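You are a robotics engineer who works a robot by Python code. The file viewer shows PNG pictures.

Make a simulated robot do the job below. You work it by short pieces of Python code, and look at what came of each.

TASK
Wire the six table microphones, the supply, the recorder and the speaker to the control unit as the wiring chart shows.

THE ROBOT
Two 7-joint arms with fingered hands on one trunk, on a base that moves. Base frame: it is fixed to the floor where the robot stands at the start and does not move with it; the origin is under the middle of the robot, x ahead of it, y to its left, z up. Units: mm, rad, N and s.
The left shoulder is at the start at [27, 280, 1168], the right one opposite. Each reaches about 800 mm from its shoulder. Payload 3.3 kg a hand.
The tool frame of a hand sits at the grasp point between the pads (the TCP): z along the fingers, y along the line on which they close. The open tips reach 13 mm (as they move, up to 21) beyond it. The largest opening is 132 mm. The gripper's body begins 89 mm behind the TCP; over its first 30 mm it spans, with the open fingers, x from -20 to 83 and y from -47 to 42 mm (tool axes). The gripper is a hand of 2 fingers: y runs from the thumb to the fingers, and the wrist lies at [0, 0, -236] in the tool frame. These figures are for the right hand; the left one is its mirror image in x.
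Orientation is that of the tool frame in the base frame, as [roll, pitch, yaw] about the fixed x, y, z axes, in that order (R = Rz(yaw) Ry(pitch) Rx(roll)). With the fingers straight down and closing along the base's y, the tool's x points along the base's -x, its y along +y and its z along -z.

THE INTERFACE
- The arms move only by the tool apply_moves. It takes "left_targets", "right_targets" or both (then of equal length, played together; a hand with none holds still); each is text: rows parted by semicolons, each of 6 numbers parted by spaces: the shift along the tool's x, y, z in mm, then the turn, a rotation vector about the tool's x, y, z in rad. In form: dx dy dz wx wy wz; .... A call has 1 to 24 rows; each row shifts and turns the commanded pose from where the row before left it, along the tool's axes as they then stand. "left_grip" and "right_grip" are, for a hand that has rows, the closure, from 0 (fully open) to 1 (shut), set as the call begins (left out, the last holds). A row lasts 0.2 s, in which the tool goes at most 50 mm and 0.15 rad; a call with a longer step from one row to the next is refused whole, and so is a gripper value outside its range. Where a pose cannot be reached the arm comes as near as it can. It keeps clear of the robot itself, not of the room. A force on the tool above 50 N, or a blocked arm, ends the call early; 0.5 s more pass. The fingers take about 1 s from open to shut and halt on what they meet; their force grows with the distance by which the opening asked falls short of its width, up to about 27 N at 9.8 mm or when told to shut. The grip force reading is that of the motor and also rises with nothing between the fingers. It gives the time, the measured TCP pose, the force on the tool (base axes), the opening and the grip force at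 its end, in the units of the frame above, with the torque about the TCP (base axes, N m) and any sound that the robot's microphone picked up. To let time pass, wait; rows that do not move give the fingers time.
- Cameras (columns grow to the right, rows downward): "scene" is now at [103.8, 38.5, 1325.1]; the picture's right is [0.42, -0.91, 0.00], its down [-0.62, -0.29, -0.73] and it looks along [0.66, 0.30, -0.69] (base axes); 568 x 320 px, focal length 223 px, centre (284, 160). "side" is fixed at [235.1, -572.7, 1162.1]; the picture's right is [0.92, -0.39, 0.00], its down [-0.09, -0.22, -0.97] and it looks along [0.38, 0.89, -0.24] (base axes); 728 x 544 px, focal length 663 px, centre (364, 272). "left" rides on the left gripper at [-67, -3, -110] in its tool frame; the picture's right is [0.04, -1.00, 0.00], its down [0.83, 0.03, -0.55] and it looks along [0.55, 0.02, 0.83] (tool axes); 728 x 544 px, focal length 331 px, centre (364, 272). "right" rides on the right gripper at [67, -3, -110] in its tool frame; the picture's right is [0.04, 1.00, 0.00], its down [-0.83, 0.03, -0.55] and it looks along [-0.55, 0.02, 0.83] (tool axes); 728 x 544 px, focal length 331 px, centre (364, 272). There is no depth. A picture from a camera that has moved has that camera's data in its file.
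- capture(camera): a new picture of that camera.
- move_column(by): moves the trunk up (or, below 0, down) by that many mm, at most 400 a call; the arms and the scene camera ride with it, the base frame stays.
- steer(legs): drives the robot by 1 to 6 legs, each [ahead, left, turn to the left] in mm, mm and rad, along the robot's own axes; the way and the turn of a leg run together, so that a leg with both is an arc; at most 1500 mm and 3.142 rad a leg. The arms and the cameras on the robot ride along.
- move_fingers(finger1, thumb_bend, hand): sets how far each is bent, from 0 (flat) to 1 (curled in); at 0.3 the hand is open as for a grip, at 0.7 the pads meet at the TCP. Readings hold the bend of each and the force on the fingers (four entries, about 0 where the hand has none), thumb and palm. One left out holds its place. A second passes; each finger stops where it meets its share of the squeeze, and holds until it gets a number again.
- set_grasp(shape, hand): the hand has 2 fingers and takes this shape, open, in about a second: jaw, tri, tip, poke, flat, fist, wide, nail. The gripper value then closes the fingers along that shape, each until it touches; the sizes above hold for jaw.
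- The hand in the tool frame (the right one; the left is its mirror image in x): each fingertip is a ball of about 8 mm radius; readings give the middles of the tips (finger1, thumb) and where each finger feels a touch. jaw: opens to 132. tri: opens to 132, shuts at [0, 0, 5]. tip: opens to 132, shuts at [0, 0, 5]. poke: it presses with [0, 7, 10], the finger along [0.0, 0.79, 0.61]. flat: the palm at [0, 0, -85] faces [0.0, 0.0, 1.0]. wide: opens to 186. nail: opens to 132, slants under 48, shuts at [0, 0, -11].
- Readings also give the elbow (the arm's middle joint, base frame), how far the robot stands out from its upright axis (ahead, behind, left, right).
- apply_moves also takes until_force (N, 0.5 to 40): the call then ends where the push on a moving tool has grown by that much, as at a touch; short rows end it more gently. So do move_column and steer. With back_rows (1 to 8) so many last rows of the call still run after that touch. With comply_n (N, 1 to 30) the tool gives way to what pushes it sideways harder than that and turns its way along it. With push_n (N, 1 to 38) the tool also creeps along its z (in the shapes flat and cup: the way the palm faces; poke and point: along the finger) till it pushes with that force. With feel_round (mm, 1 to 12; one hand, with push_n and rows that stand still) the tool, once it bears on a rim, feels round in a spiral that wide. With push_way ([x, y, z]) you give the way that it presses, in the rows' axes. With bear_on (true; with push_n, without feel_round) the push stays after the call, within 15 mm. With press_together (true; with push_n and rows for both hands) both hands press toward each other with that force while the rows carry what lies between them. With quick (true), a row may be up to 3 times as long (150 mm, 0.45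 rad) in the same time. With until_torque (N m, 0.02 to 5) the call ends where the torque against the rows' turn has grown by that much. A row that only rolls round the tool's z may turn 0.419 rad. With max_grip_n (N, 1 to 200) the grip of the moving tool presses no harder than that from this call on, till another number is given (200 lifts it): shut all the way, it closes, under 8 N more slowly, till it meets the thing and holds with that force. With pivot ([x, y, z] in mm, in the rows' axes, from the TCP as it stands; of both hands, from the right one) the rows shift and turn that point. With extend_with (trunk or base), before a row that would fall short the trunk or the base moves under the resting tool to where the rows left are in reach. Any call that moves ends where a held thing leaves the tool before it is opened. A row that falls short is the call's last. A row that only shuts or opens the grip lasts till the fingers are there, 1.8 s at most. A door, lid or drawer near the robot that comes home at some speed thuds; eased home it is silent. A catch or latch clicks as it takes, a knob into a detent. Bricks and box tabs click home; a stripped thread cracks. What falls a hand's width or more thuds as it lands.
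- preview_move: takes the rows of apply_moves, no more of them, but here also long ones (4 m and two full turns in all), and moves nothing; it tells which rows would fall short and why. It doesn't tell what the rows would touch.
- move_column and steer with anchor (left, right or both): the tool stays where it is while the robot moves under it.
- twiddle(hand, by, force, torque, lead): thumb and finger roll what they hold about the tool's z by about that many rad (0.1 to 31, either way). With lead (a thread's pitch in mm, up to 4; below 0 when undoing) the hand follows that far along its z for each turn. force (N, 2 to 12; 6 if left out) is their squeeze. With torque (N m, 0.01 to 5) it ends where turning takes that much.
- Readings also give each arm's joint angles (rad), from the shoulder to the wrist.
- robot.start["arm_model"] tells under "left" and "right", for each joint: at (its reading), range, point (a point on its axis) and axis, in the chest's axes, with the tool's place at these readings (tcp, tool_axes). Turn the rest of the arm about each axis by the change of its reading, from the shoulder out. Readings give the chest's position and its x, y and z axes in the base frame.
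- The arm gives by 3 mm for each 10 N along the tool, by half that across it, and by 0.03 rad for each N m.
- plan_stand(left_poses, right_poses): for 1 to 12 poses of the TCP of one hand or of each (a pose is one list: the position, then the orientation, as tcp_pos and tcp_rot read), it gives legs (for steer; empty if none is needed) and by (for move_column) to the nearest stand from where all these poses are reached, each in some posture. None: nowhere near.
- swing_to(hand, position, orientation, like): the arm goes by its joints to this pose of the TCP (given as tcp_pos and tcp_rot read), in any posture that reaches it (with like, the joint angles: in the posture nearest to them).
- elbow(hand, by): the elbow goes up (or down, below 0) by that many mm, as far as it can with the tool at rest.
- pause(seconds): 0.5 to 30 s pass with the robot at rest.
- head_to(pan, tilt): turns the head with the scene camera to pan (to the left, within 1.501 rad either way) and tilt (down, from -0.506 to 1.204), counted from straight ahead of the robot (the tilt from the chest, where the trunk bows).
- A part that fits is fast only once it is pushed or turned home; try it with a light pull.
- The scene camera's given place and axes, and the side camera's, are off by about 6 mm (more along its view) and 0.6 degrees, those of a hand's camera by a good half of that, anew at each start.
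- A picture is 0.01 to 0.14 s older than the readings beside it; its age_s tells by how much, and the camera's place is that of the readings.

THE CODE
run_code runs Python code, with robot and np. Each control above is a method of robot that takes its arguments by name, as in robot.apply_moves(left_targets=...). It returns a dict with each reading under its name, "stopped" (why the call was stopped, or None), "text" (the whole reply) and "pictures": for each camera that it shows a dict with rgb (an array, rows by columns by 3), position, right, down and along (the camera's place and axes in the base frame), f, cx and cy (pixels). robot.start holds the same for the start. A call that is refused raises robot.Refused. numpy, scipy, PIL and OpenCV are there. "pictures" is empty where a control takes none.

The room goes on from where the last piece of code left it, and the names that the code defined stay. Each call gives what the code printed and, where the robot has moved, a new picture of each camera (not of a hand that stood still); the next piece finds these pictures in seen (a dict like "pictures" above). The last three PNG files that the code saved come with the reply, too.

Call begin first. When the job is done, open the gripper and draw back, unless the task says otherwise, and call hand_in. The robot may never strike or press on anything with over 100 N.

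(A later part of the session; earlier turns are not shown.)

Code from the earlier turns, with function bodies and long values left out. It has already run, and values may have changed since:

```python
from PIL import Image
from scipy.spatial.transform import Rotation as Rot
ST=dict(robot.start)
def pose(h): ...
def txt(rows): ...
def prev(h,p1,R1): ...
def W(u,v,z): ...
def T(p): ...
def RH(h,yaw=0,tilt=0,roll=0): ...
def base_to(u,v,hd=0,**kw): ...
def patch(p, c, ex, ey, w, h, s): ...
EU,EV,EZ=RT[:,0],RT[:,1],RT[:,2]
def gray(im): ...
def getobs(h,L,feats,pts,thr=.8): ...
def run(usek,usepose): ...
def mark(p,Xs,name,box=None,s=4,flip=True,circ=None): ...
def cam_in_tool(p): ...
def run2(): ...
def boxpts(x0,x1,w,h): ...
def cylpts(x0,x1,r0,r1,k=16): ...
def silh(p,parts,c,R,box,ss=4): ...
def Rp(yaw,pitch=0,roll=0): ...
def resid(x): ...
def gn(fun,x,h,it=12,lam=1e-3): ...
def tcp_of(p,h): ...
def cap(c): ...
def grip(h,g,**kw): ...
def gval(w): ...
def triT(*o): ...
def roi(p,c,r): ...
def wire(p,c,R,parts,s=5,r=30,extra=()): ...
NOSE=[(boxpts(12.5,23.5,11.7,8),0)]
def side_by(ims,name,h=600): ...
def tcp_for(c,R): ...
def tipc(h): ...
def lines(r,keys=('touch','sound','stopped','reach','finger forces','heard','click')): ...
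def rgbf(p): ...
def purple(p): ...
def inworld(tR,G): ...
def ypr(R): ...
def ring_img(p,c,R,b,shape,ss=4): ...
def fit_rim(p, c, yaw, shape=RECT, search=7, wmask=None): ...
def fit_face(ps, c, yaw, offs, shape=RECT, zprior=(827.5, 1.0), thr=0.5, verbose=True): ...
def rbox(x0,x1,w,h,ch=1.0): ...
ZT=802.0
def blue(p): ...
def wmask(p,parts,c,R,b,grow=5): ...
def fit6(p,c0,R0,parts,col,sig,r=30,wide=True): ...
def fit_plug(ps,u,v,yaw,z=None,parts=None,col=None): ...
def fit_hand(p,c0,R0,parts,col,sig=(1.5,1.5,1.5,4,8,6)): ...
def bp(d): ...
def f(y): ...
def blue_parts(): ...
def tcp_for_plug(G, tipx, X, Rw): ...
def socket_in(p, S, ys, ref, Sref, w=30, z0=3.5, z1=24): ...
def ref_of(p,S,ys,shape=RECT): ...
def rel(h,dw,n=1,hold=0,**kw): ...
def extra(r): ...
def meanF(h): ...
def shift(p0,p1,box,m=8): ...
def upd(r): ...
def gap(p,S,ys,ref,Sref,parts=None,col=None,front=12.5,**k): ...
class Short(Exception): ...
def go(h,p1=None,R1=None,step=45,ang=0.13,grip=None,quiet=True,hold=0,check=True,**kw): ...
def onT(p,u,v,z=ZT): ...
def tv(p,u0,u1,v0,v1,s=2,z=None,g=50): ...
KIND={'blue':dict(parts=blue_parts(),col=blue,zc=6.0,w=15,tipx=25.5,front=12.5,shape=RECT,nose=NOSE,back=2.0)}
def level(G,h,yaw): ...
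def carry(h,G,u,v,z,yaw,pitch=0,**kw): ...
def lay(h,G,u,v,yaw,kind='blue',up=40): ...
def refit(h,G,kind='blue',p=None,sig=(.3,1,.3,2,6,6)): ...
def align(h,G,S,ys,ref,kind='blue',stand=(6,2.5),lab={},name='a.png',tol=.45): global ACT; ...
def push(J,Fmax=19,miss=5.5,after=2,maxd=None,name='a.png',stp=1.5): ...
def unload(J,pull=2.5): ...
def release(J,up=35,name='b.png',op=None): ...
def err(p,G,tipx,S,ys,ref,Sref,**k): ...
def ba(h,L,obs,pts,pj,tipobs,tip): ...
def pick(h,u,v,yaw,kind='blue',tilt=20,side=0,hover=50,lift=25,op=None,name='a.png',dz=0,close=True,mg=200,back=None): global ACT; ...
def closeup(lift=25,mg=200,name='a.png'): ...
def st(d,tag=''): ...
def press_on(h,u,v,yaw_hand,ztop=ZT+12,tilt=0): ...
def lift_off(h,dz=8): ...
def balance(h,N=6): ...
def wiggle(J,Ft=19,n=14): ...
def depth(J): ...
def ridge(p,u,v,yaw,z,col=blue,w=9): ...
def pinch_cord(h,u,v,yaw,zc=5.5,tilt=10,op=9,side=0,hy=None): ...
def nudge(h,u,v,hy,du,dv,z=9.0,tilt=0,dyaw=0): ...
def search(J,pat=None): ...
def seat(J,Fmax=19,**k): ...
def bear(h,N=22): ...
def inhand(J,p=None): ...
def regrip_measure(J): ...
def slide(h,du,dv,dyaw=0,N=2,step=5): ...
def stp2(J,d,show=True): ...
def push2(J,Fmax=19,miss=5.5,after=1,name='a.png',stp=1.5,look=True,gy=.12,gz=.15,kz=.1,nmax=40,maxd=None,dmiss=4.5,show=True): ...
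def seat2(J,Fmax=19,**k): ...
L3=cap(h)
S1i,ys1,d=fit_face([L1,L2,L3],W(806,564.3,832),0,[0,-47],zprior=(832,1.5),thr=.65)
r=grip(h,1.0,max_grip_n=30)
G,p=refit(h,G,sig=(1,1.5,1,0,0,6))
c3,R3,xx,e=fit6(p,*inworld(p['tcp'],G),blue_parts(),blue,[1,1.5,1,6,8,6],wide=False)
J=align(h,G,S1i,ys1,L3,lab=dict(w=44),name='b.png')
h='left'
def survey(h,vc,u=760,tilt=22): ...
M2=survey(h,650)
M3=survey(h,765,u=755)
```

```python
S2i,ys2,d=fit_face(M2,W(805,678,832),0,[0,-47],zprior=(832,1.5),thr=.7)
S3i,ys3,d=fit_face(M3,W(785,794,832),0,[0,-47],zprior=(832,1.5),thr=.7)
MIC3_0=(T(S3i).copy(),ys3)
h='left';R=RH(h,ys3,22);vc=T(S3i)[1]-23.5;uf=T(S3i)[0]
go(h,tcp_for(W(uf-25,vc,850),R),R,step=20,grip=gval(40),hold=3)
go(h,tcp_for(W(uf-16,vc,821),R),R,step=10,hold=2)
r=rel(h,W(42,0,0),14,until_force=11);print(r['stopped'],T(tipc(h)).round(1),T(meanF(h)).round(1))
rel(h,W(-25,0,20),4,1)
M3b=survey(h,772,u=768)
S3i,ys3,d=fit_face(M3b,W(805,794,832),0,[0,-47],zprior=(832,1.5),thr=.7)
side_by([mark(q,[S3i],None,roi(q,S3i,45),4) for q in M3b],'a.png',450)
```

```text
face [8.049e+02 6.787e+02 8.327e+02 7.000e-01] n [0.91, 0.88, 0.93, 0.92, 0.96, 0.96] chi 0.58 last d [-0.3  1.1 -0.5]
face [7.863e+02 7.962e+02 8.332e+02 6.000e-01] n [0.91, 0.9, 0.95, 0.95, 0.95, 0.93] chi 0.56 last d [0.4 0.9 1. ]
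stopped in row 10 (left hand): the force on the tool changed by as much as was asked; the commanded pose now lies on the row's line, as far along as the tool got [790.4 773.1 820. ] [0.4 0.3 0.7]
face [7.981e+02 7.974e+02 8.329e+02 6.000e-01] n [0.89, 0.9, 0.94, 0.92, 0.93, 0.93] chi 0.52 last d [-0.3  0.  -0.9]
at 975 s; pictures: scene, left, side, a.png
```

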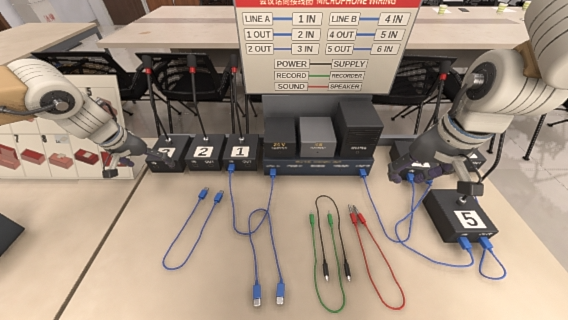

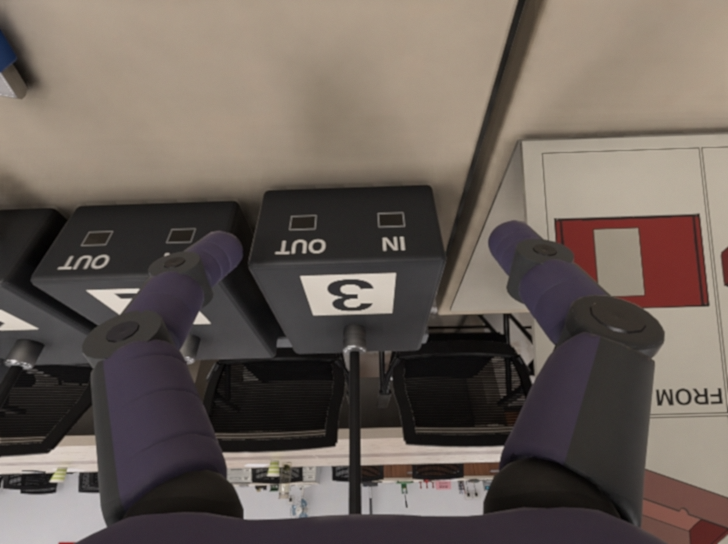

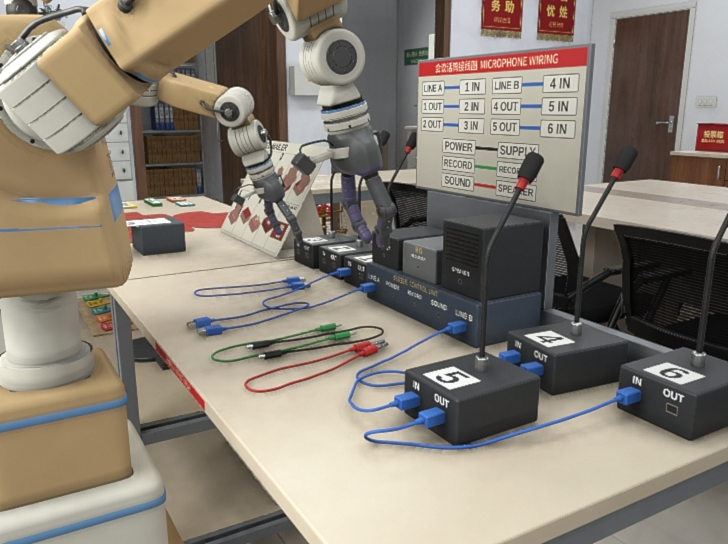

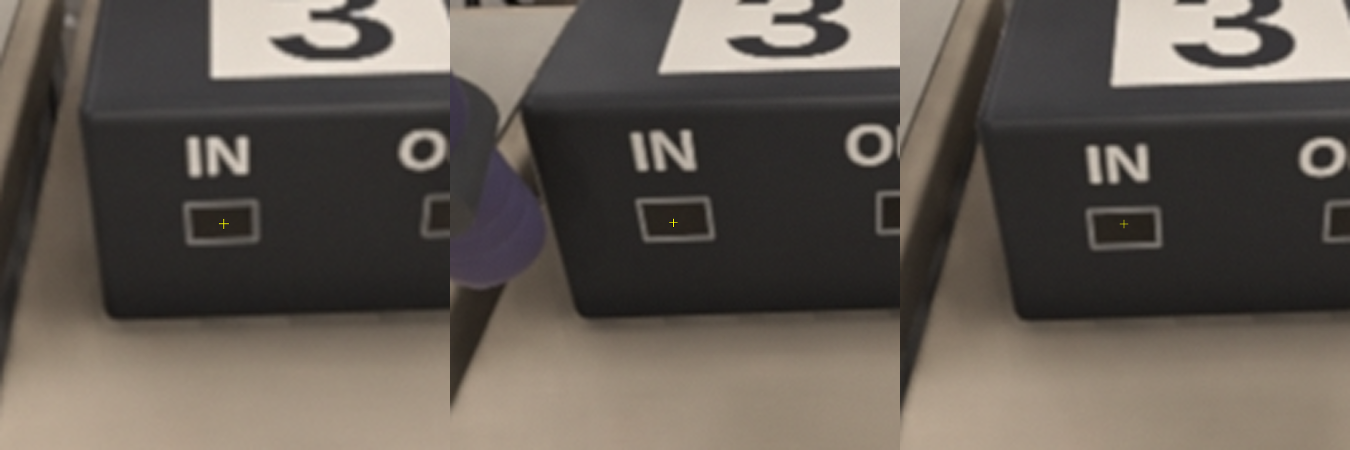

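```python
h='left';R=RH(h,ys3,22);vc=T(S3i)[1]-23.5;uf=T(S3i)[0]
go(h,tcp_for(W(uf-25,vc,850),R),R,step=20,grip=gval(40),hold=3)
go(h,tcp_for(W(uf-12,vc,821),R),R,step=10,hold=2)
for k in range(12):
    rel(h,W(2,0,0),1,3);F=T(meanF(h));print(T(tipc(h)).round(1),F.round(1))
    if F[0]<-13: break
rel(h,W(-25,0,20),4,1)
M3b=survey(h,772,u=770)
S3i,ys3,d=fit_face(M3b,W(803,797,832),0,[0,-47],zprior=(832,1.5),thr=.7)
```

```text
[787.2 774.9 820.2] [0.2 0.1 0. ]
[790.1 774.2 820. ] [ 0.  -0.2  0. ]
[792.3 774.8 818.7] [-0.2  0.  -0.2]
[792.4 775.1 818.8] [-3.5 -0.2  0.1]
[793.1 774.4 820.1] [-6.4  0.5  0. ]
[795.5 774.1 819.4] [-6.9  0.8 -0.2]
[798.1 774.5 821.4] [-6.6  1.1  0.6]
[800.3 773.3 819.9] [-6.6  0.4  0.3]
[800.3 773.7 820.1] [-10.5  -0.4   1.2]
[800.5 773.3 819.8] [-17.   -0.3   3.8]
face [8.061e+02 7.960e+02 8.333e+02 6.000e-01] n [0.92, 0.94, 0.94, 0.9, 0.91, 0.89] chi 0.39 last d [-0.2 -0.1  0.5]
at 993 s; pictures: scene, side
```

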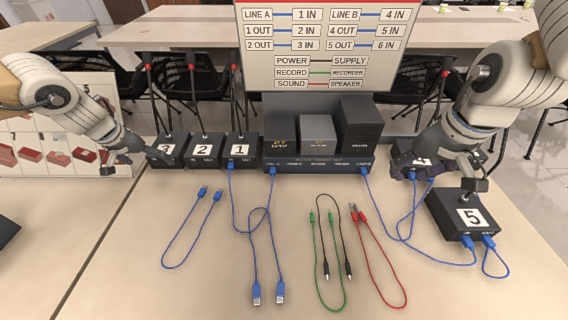

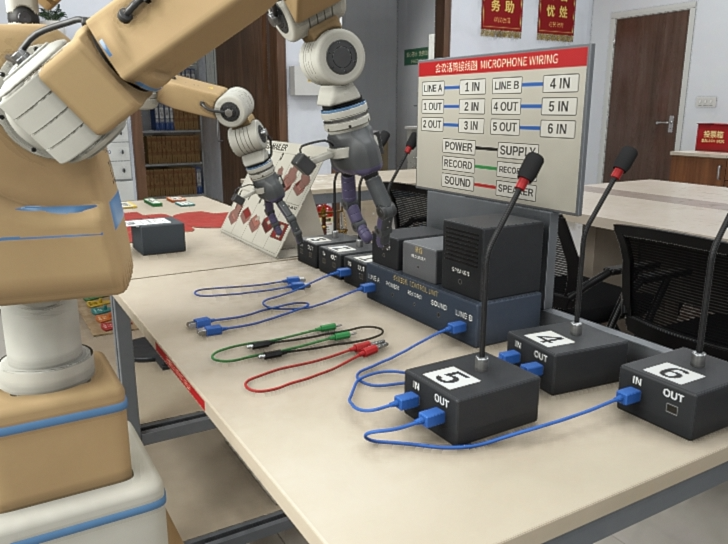

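```python
def approach(h,G,S,ys,ref,kind='blue',back=45,lab=dict(w=44),name='b.png',sig=(1,1.5,1,0,0,6),step=12,**k):
    K=KIND[kind];Rs=Rp(ys)
    go(h,*tcp_for_plug(G,K['tipx'],S-Rs[:,0]*(back-K['tipx']),Rs),step=step,hold=3)
    G,p=refit(h,G,kind,sig=sig);print('refit',G[2:])
    t=prev(h,pose(h)[0]+Rs[:,0]*(back+25),pose(h)[1])
    if not t.startswith('every'): raise Short(t)
    return align(h,G,S,ys,ref,kind=kind,lab=lab,name=name,**k)
h='left'
go(h,W(720,700,890),RH(h,-5,20),step=30,grip=gval(26))
G=pick(h,716,637,-12,back=1,lift=24)
J=approach(h,G,S3i,ys3,M3b[2])
```

```text
fit1 [713.67 636.69 -12.7  808.  ] 0.034
fit2 [713.36 636.83 -12.7  808.  ] 0.032
down: tip z 809.8 True [[-5.0, 20.6, 14.6], [-5.8, -24.3, 13.6]]
fit3 [713.56 635.66 -13.   808.38] 0.031 tips-plug [ 0.1 -0.3  2.5]
held [-0.9  0.3  7.3] (array([ 0. , -0.5,  0. ,  0. ,  0. ,  1.1]), 0.057) ypr [-11.9  -0.1  -0.1] open 12.2 gf 12.1
refit (array([ 1. , -0. ,  0.7,  0. ,  0. ,  0.1]), 0.027)
align [-5.8 -2.3  1.8] 0.92
align [-5.5 -0.4 -0.7] 0.97
align [-6.4  0.2  0.6] 0.97
align [-6.5  0.8  0.2] 0.98
align [-6.5  0.8  0.2] 0.98
align [-2.5  0.7 -0.7] 0.96
align [-2.6 -0.9  0.9] 0.93
align [-1.7 -0.2 -0.7] 0.94
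at 1011 s; pictures: scene, left, side, a.png, b.png
```

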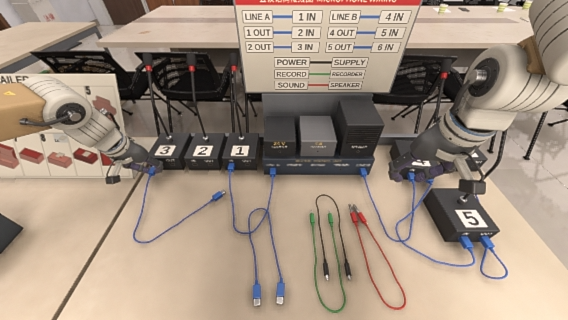

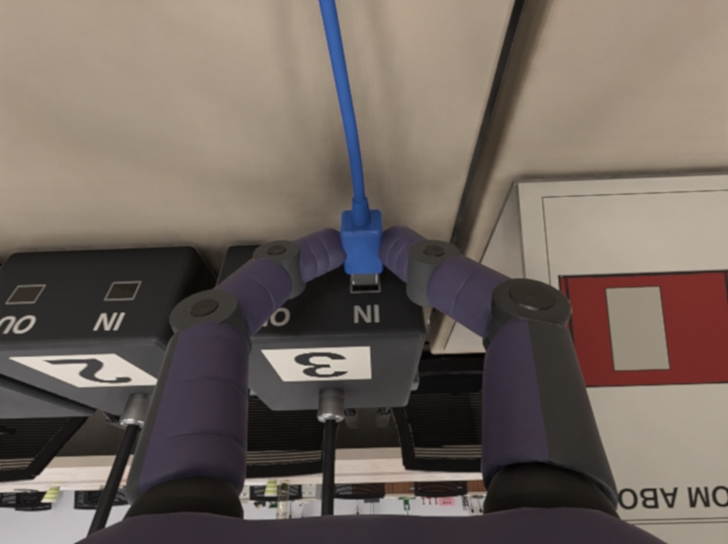

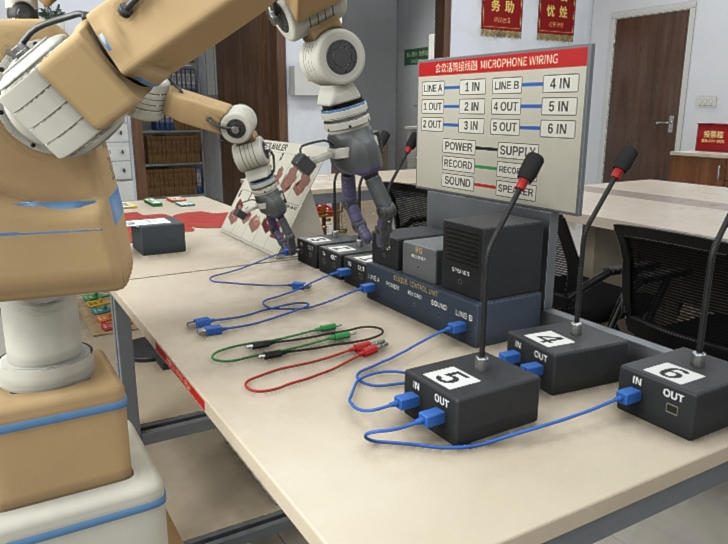

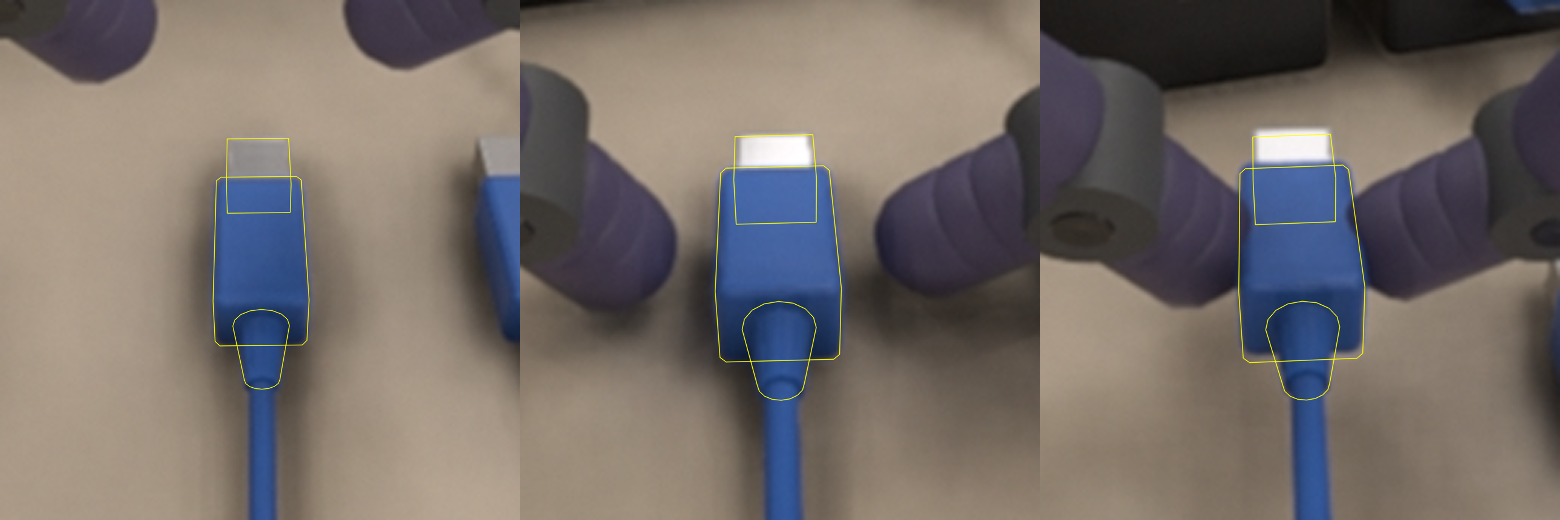

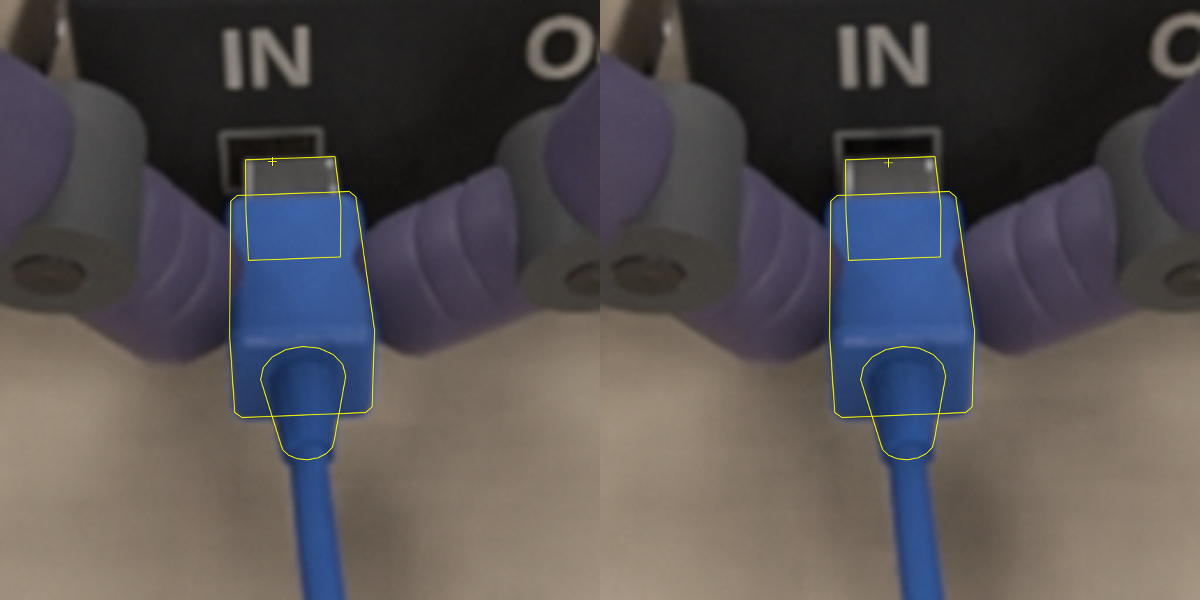

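```python
print(seat2(J,nmax=30,maxd=24))
```

```text
[-2.1  2.3 -0.7] F[-0.2  0.4 -0.1]
[ 0.7  1.8 -0.3] F[ 0.1 -0.5  0. ] yaw 0.3 off [-23.6  -0.3  -0.1]
[2.1 0.5 0.6] F[-0.3  0.1 -0.1] yaw 0.2 off [-22.4  -0.7   0.3]
[3.1 2.7 0.4] F[-0.1 -0.4 -0.6] yaw 0.5 off [-21.3   0.9  -0.3]
[ 3.4  1.4 -1.5] F[-0.6 -0.3 -0.5] yaw 0.3 off [-20.3   0.3  -1.2]
[ 6.   1.9 -2.3] F[-1.5 -1.1 -0.6] yaw 0.1 off [-20.1   0.5  -0.5]
[ 5.3  1.9 -1.1] F[-1.8  0.3 -0.4] yaw 0.5 off [-19.2   0.2  -0.1]
[ 7.4  1.2 -0.5] F[-2.1  0.8 -0.1] yaw 0.5 off [-16.   -0.4  -1.4]
[10.3  3.4 -1.2] F[-3.9 -1.1 -0.6] yaw -0.2 off [-15.3   0.   -1. ]
[10.8  3.3 -1.3] F[-6.  -0.3 -0.4] yaw 0.3 off [-15.3  -0.   -1. ]
[10.4  0.7 -0.9] F[-6.6  0.3 -0.3] yaw 0.0 off [-15.7  -0.1  -0.5]
[11.6  1.8 -2.1] F[-9.2 -0.8 -0.3] yaw -0.1 off [-13.7   0.2  -1.3]
[12.   1.9 -2.1] F[-9.7 -0.7  0.1] yaw -0.4 off [-13.3   0.3  -1.4]
   HEARD snap t 1024.6
[13.8  2.1 -1.5] F[-8.  -0.8 -0.6] yaw -0.3 off [-9.9  0.3 -1.5]
[17.6  2.6 -2.9] F[-8.8 -1.2  0.2]
end: snap snap True
unload [[-9, -1, 0], [-2, 1, -1], [0, 1, 0], [3, 1, -1]]
gap (np.float64(-1.0), array([ 1. , -0.3,  0. ,  0. ,  0. ,  0.8]), 0.82, 0.073)
(True, 'snap')
at 1032 s; pictures: scene, left, side, a.png, b.png
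```

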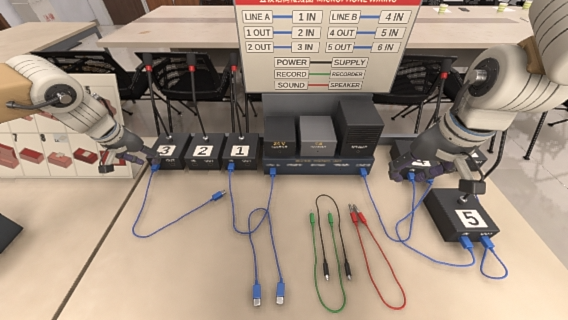

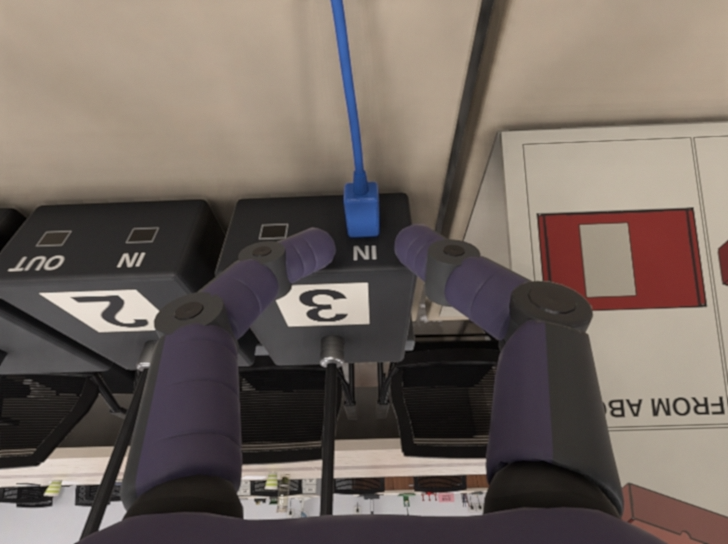

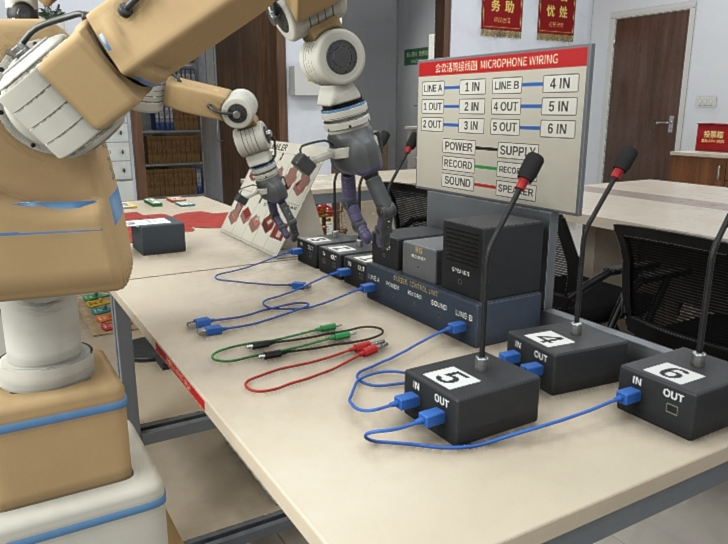

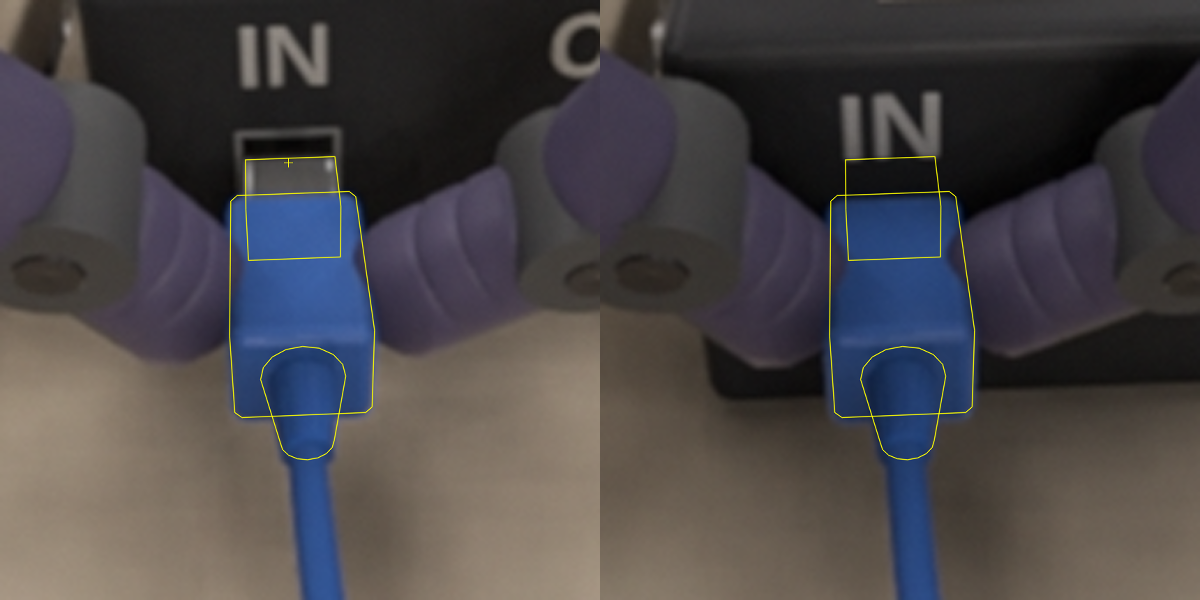

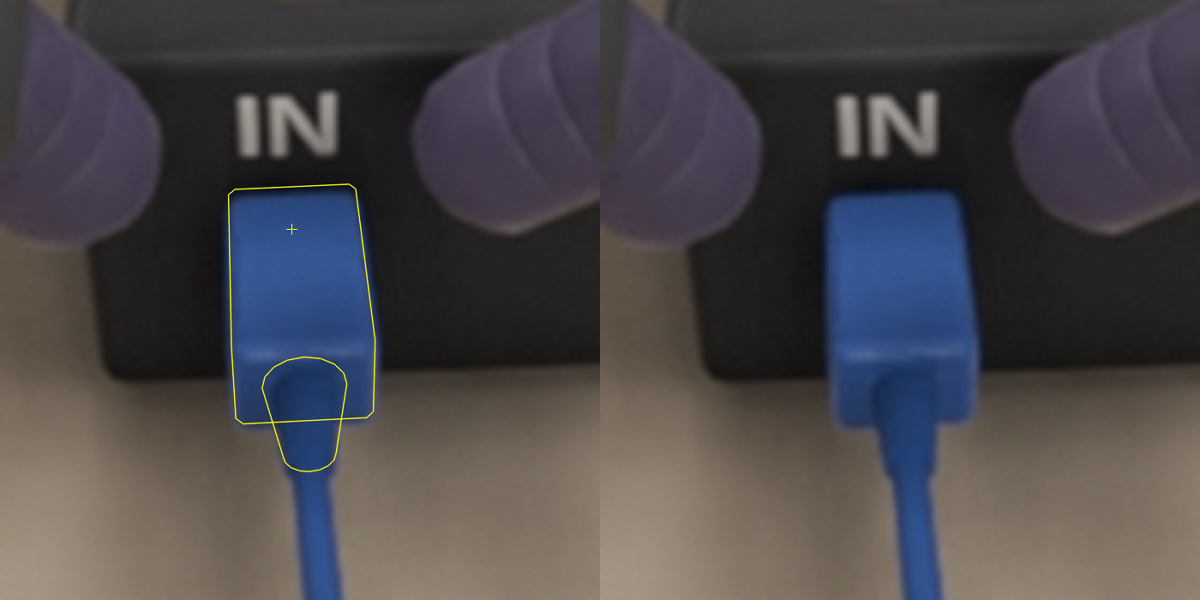

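```python
h='left'
go(h,pose(h)[0]+W(-40,0,15),None,step=20)
R=RH(h,-35,20);go(h,tcp_for(W(708,598,ZT+62),R),R,step=35,hold=4,grip=gval(26))
p=cap(h);x,e=fit_plug([p],710,593,-38);print(x,e)
side_by([wire(p,W(x[0],x[1],ZT+6),Rp(x[2]),blue_parts()+NOSE,r=50),tv(p,620,800,500,700,3,ZT+5,25)],'a.png')
```

```text
[705.82 591.73 -47.9  808.  ] 0.037
at 1035 s; pictures: scene, left, side, a.png
```

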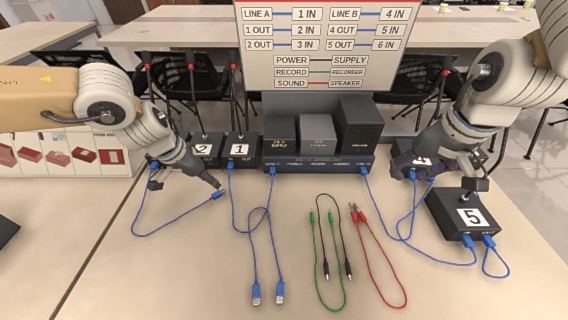

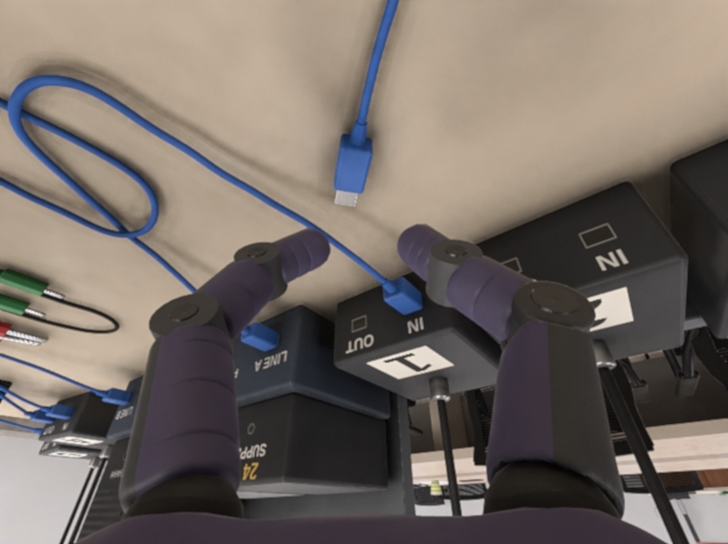

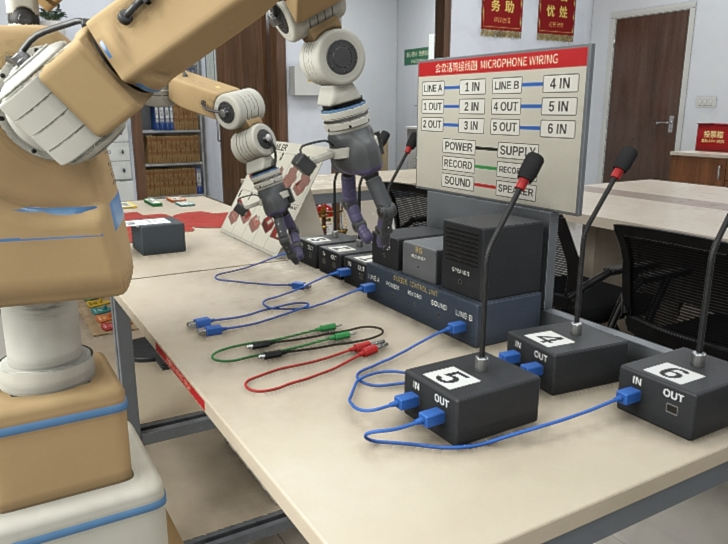

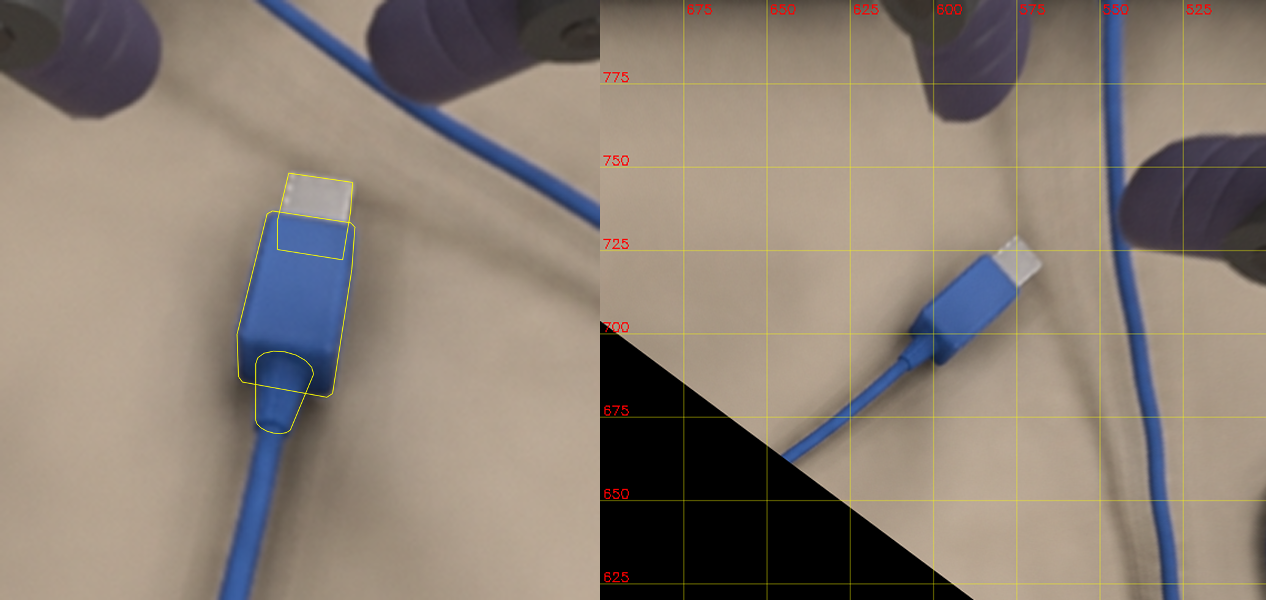

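```python
h='left'
S2o=S2i-Rp(ys2)[:,1]*47
G=pick(h,x[0],x[1],x[2],back=1,lift=26,op=24,name='c.png')
carry(h,G,730,622,836,-10,step=12,ang=.1)
J=approach(h,G,S2o,ys2,M2[1],name='d.png')
print(seat2(J,nmax=30,maxd=24))
```

```text
fit1 [705.29 592.21 -48.2  808.  ] 0.036
fit2 [705.16 592.36 -48.2  808.  ] 0.038
down: tip z 811.1 True None
fit3 [706.23 591.43 -48.4  808.18] 0.027 tips-plug [-1.8 -0.5  2.5]
held [0.8 0.5 8. ] (array([ 0. , -0.7,  0. ,  0. ,  0. , -2.2]), 0.051) ypr [-50.6  -0.1  -0. ] open 14.1 gf 12.3
refit (array([0.7, 0.5, 0.3, 0. , 0. , 2.3]), 0.029)
align [-4.6 -0.1  0.1] 0.98
align [-4.6 -0.1  0.1] 0.98
align [-3.4  0.3 -0.7] 0.97
align [-2.   0.2 -0.3] 0.97
[-2.  -0.3 -0.8] F[ 0.1  0.  -0.2]
[-0.3 -1.   0.3] F[ 0.1  0.2 -0.3]
[0.7 1.3 0.5] F[-0.2  0.3 -0.1] yaw 0.3 off [-24.2   0.3   0.6]
[ 2.8  0.2 -0.6] F[0.3 0.  0. ] yaw 0.4 off [-21.9  -0.   -0.5]
[ 5.2  0.2 -1.5] F[ 0.1 -0.4  0.1] yaw 0.3 off [-21.6   0.2  -0.1]
[ 5.8 -0.2 -0.3] F[-0.4  0.3 -0.8] yaw 0.4 off [-20.3   0.2  -0.1]
[7.  1.3 0.6] F[-1.8 -0.2 -0.7] yaw -0.1 off [-18.8   0.6   0.2]
[ 7.1  0.4 -0.6] F[-3.7 -0.2 -0.6] yaw -0.0 off [-19.8   0.5   1.6]
[ 8.2 -1.2  0.6] F[-6.4  1.1 -0.3] yaw 0.7 off [-17.4  -0.    0.1]
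[10.   0.1 -0.2] F[-5.7  0.6 -0.2] yaw 0.3 off [-14.3   0.1  -1.3]
[10.3 -0.  -0.5] F[-7.   0.  -1.6] yaw 0.3 off [-14.7   0.2  -0.8]
[10.6 -0.1 -0.7] F[-9.3  0.3 -0.8] yaw 0.2 off [-14.6   0.1  -0.9]
[11.9 -0.1 -1.4] F[-10.8   0.9   0.4] yaw 0.4 off [-13.1  -0.   -1.9]
[12.2 -0.2 -1.6] F[-11.1   1.2  -0.2] yaw 0.5 off [-13.   -0.1  -1.9]
[12.1  0.1 -1.1] F[-13.3   0.5  -0.3] yaw 0.3 off [-14.3  -0.1  -1. ]
[14.  -0.7 -0.5] F[-14.8   0.3  -0.1] yaw 0.3 off [-11.9  -0.1  -2.3]
   HEARD snap t 1065.8
[16.2  0.4 -2.2] F[-8.1  0.9  0.3] yaw 0.4 off [-8.1 -0.1 -2.1]
[16.3  0.5 -2. ] F[-7.8  0.5 -0.9]
end: snap snap True
unload [[-8, 1, -1], [-2, 1, -1], [-3, 1, 0], [1, 0, 1], [4, -1, 0]]
gap (np.float64(-0.8), array([ 0.8,  0. ,  0. ,  0. ,  0. , -0.4]), 0.86, 0.065)
(True, 'snap')
at 1075 s; pictures: scene, left, side, d.png, a.png, b.png
```

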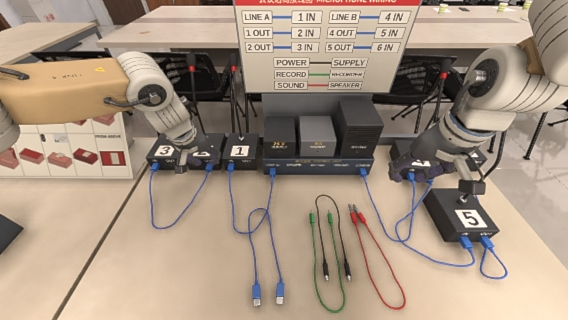

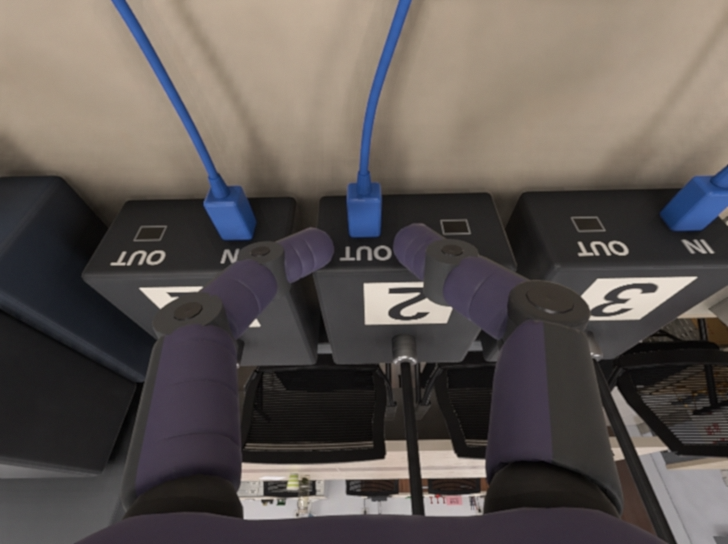

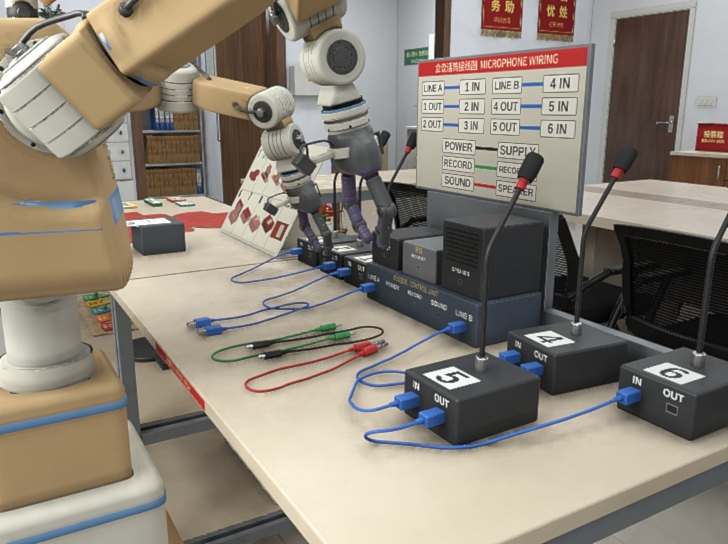

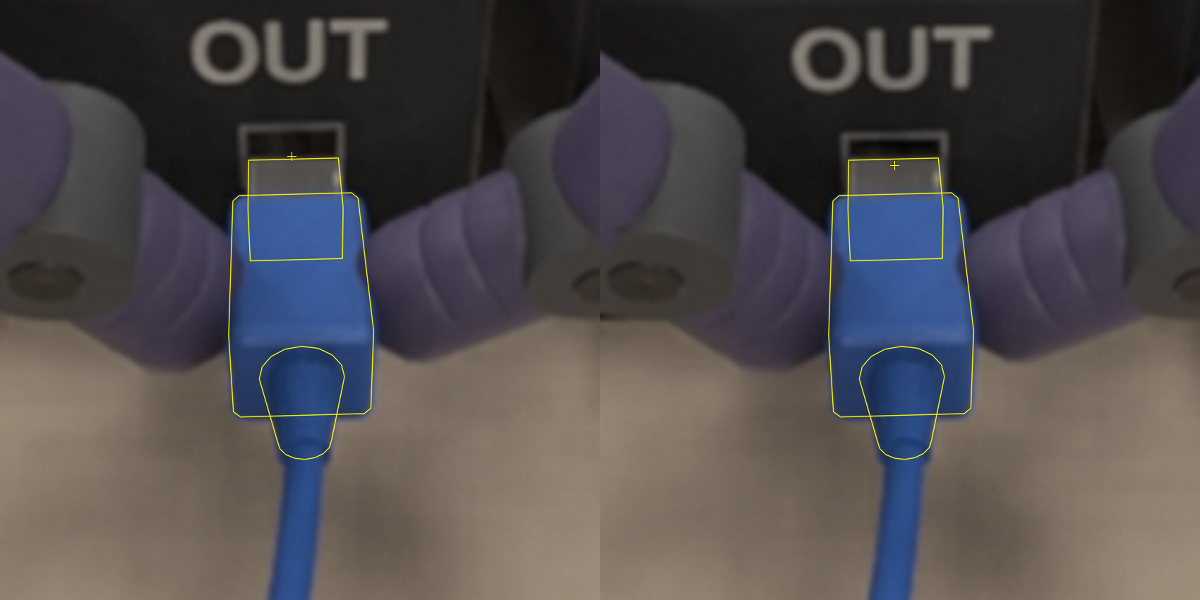

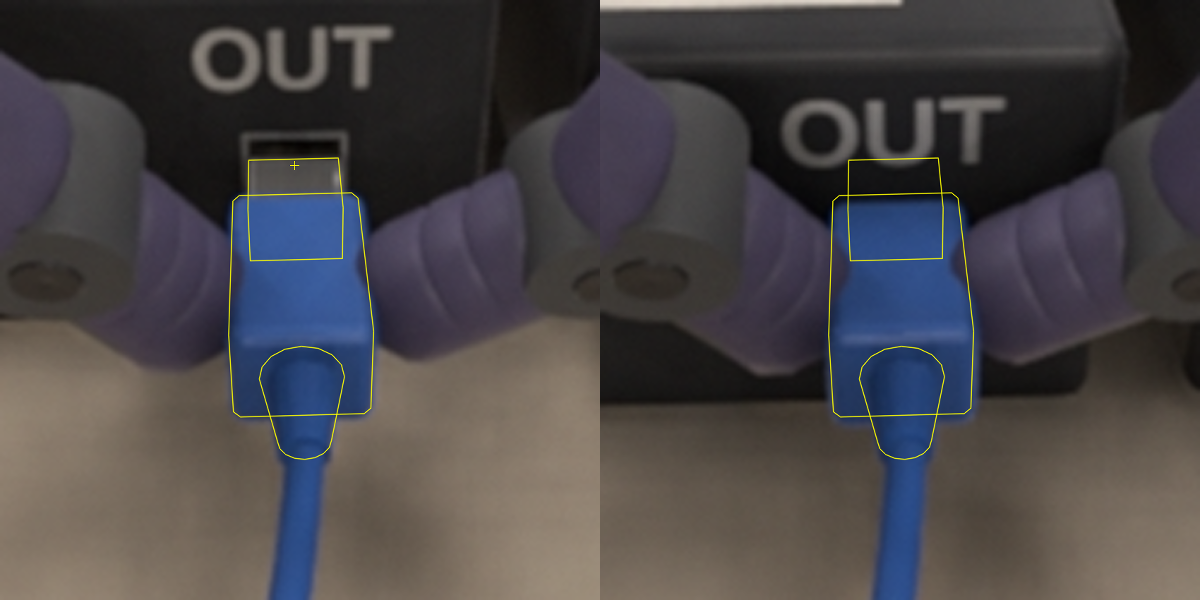

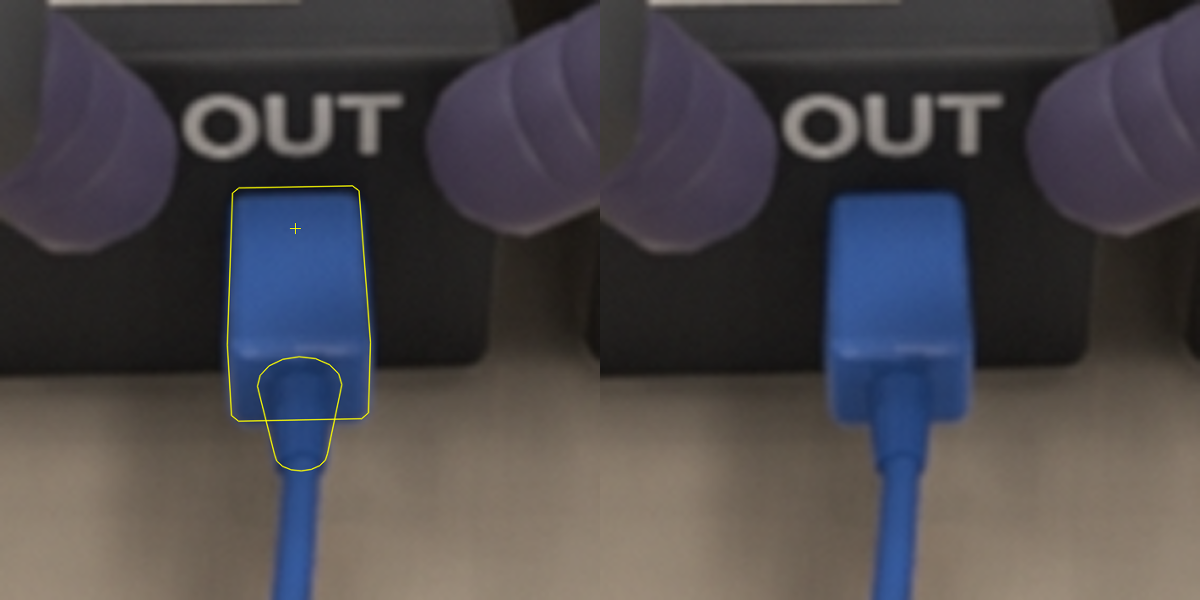

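```python
h='left'
go(h,pose(h)[0]+W(-50,0,40),None,step=25)
go(h,W(660,640,930),RH(h,0,8),step=35,grip=gval(100))
go('right',W(535,190,1010),RH('right',0,5),step=35)
base_to(200,280)
go(h,W(660,470,930),RH(h,0,5),step=35,hold=4)
p1=cap(h)
go(h,W(530,450,930),RH(h,-30,0),step=35,hold=4)
p2=cap(h)
side_by([tv(p1,560,800,380,600,3.5,ZT+4,50),tv(p2,420,660,350,570,3.5,ZT+4,50)],'a.png',800)
```

```text
base [196.7 279.2] -0.48 None
at 1083 s; pictures: scene, right, left, side, a.png
```

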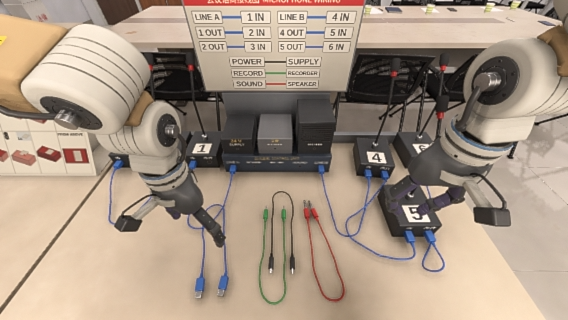

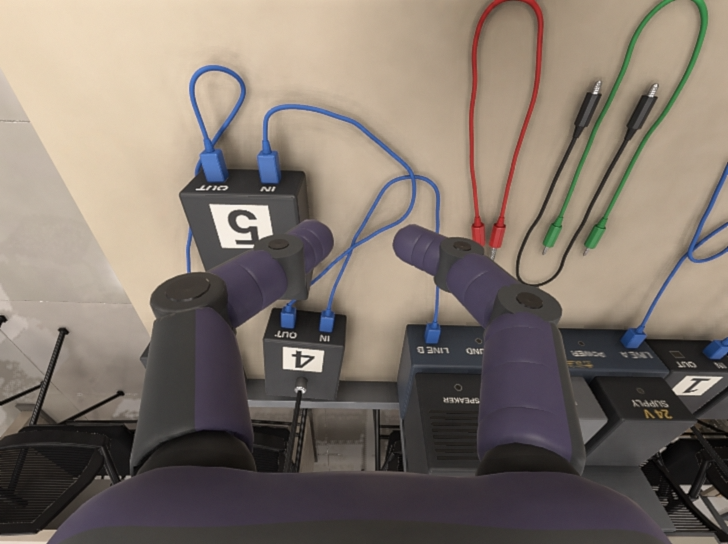

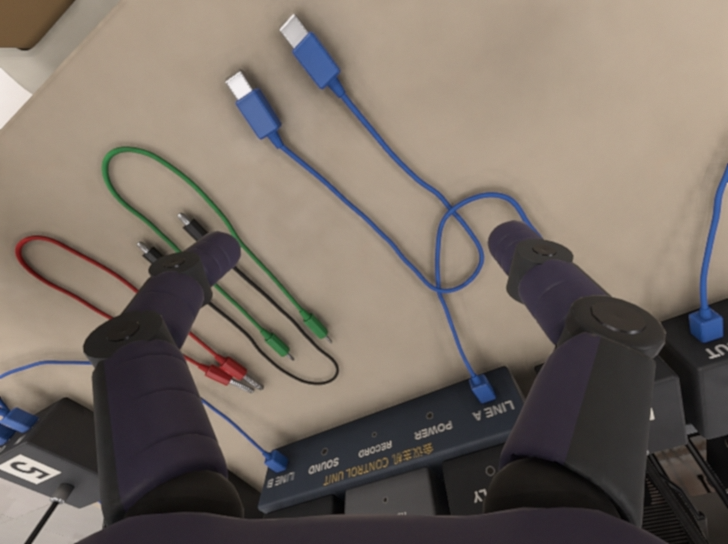

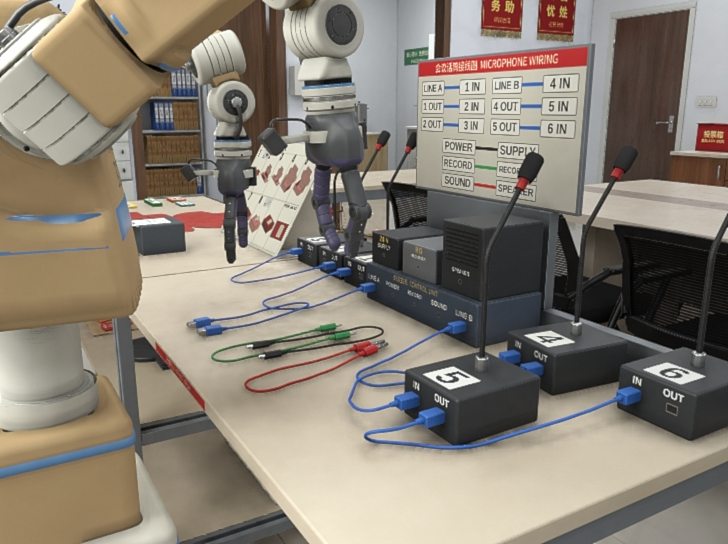

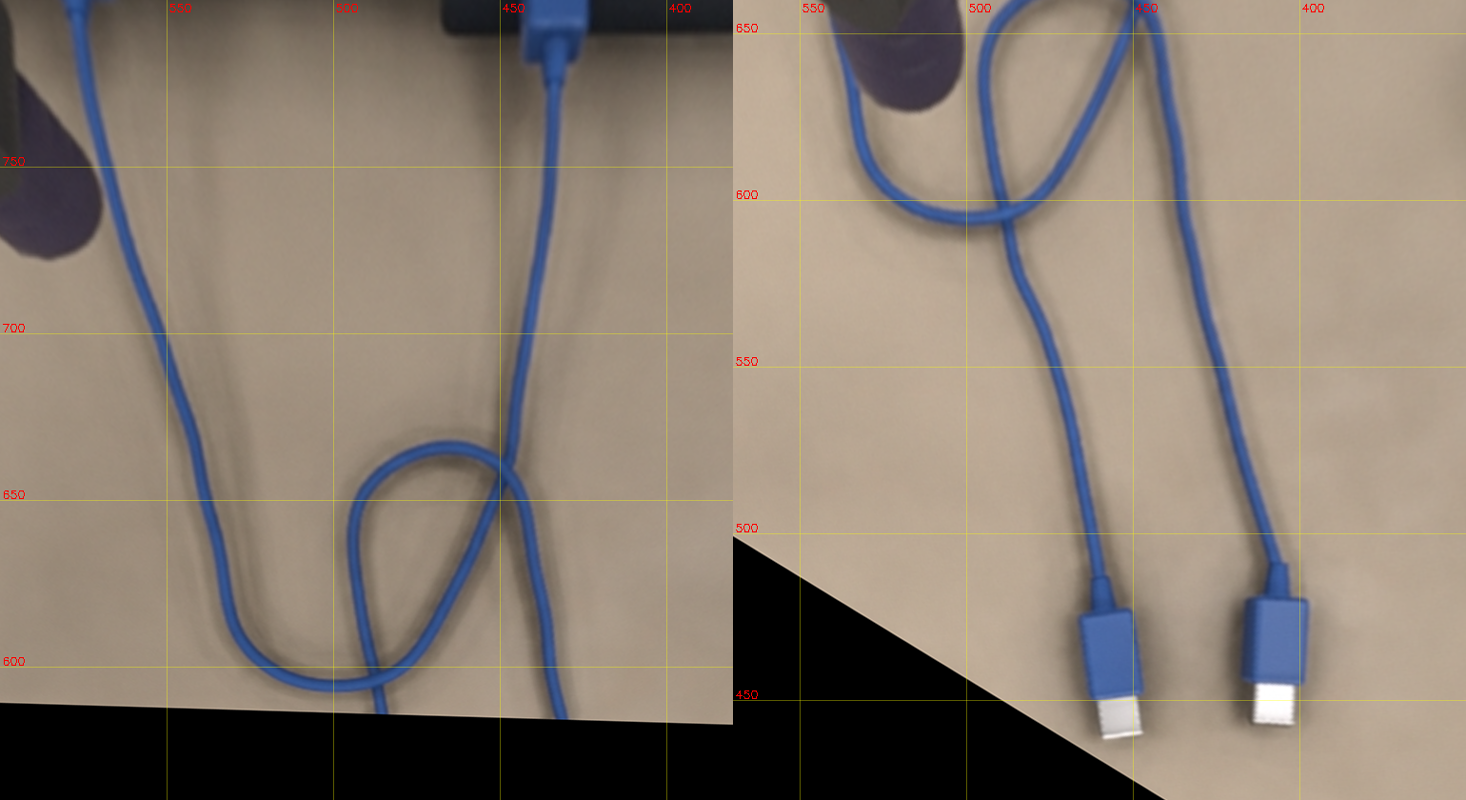

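```python
h='left'
xr,e=fit_plug([p2],468,407,179);print(xr,e)
xl,e=fit_plug([p2],465,456,187);print(xl,e)
def prevpath(h,poses):
    p0,R0=pose(h);rows=[]
    for p1,R1 in poses:
        rows.append(np.r_[R0.T@(p1-p0),Rot.from_matrix(R0.T@R1).as_rotvec()]);p0,R0=p1,R1
    t=robot.preview_move(**{h+'_targets':txt(rows)})['text'];return t.split('\n')[0]
def HP(h,u,v,z,yaw,tilt=20): R=RH(h,yaw,tilt);return tcp_for(W(u,v,z),R),R
path=[HP(h,520,430,900,-110,10),HP(h,470,407,860,-181),HP(h,468,407,808,-181),HP(h,475,400,850,-181),HP(h,500,380,860,-120),HP(h,580,380,860,-55),HP(h,670,430,860,0),HP(h,750,515,835,0),HP(h,815,517,835,0)]
print(prevpath(h,path))
```

```text
[468.16 408.15 176.9  808.  ] 0.086
[ 464.19  457.03 -172.2   808.  ] 0.045
every row is in reach
at 1083 s; pictures: scene, side
```

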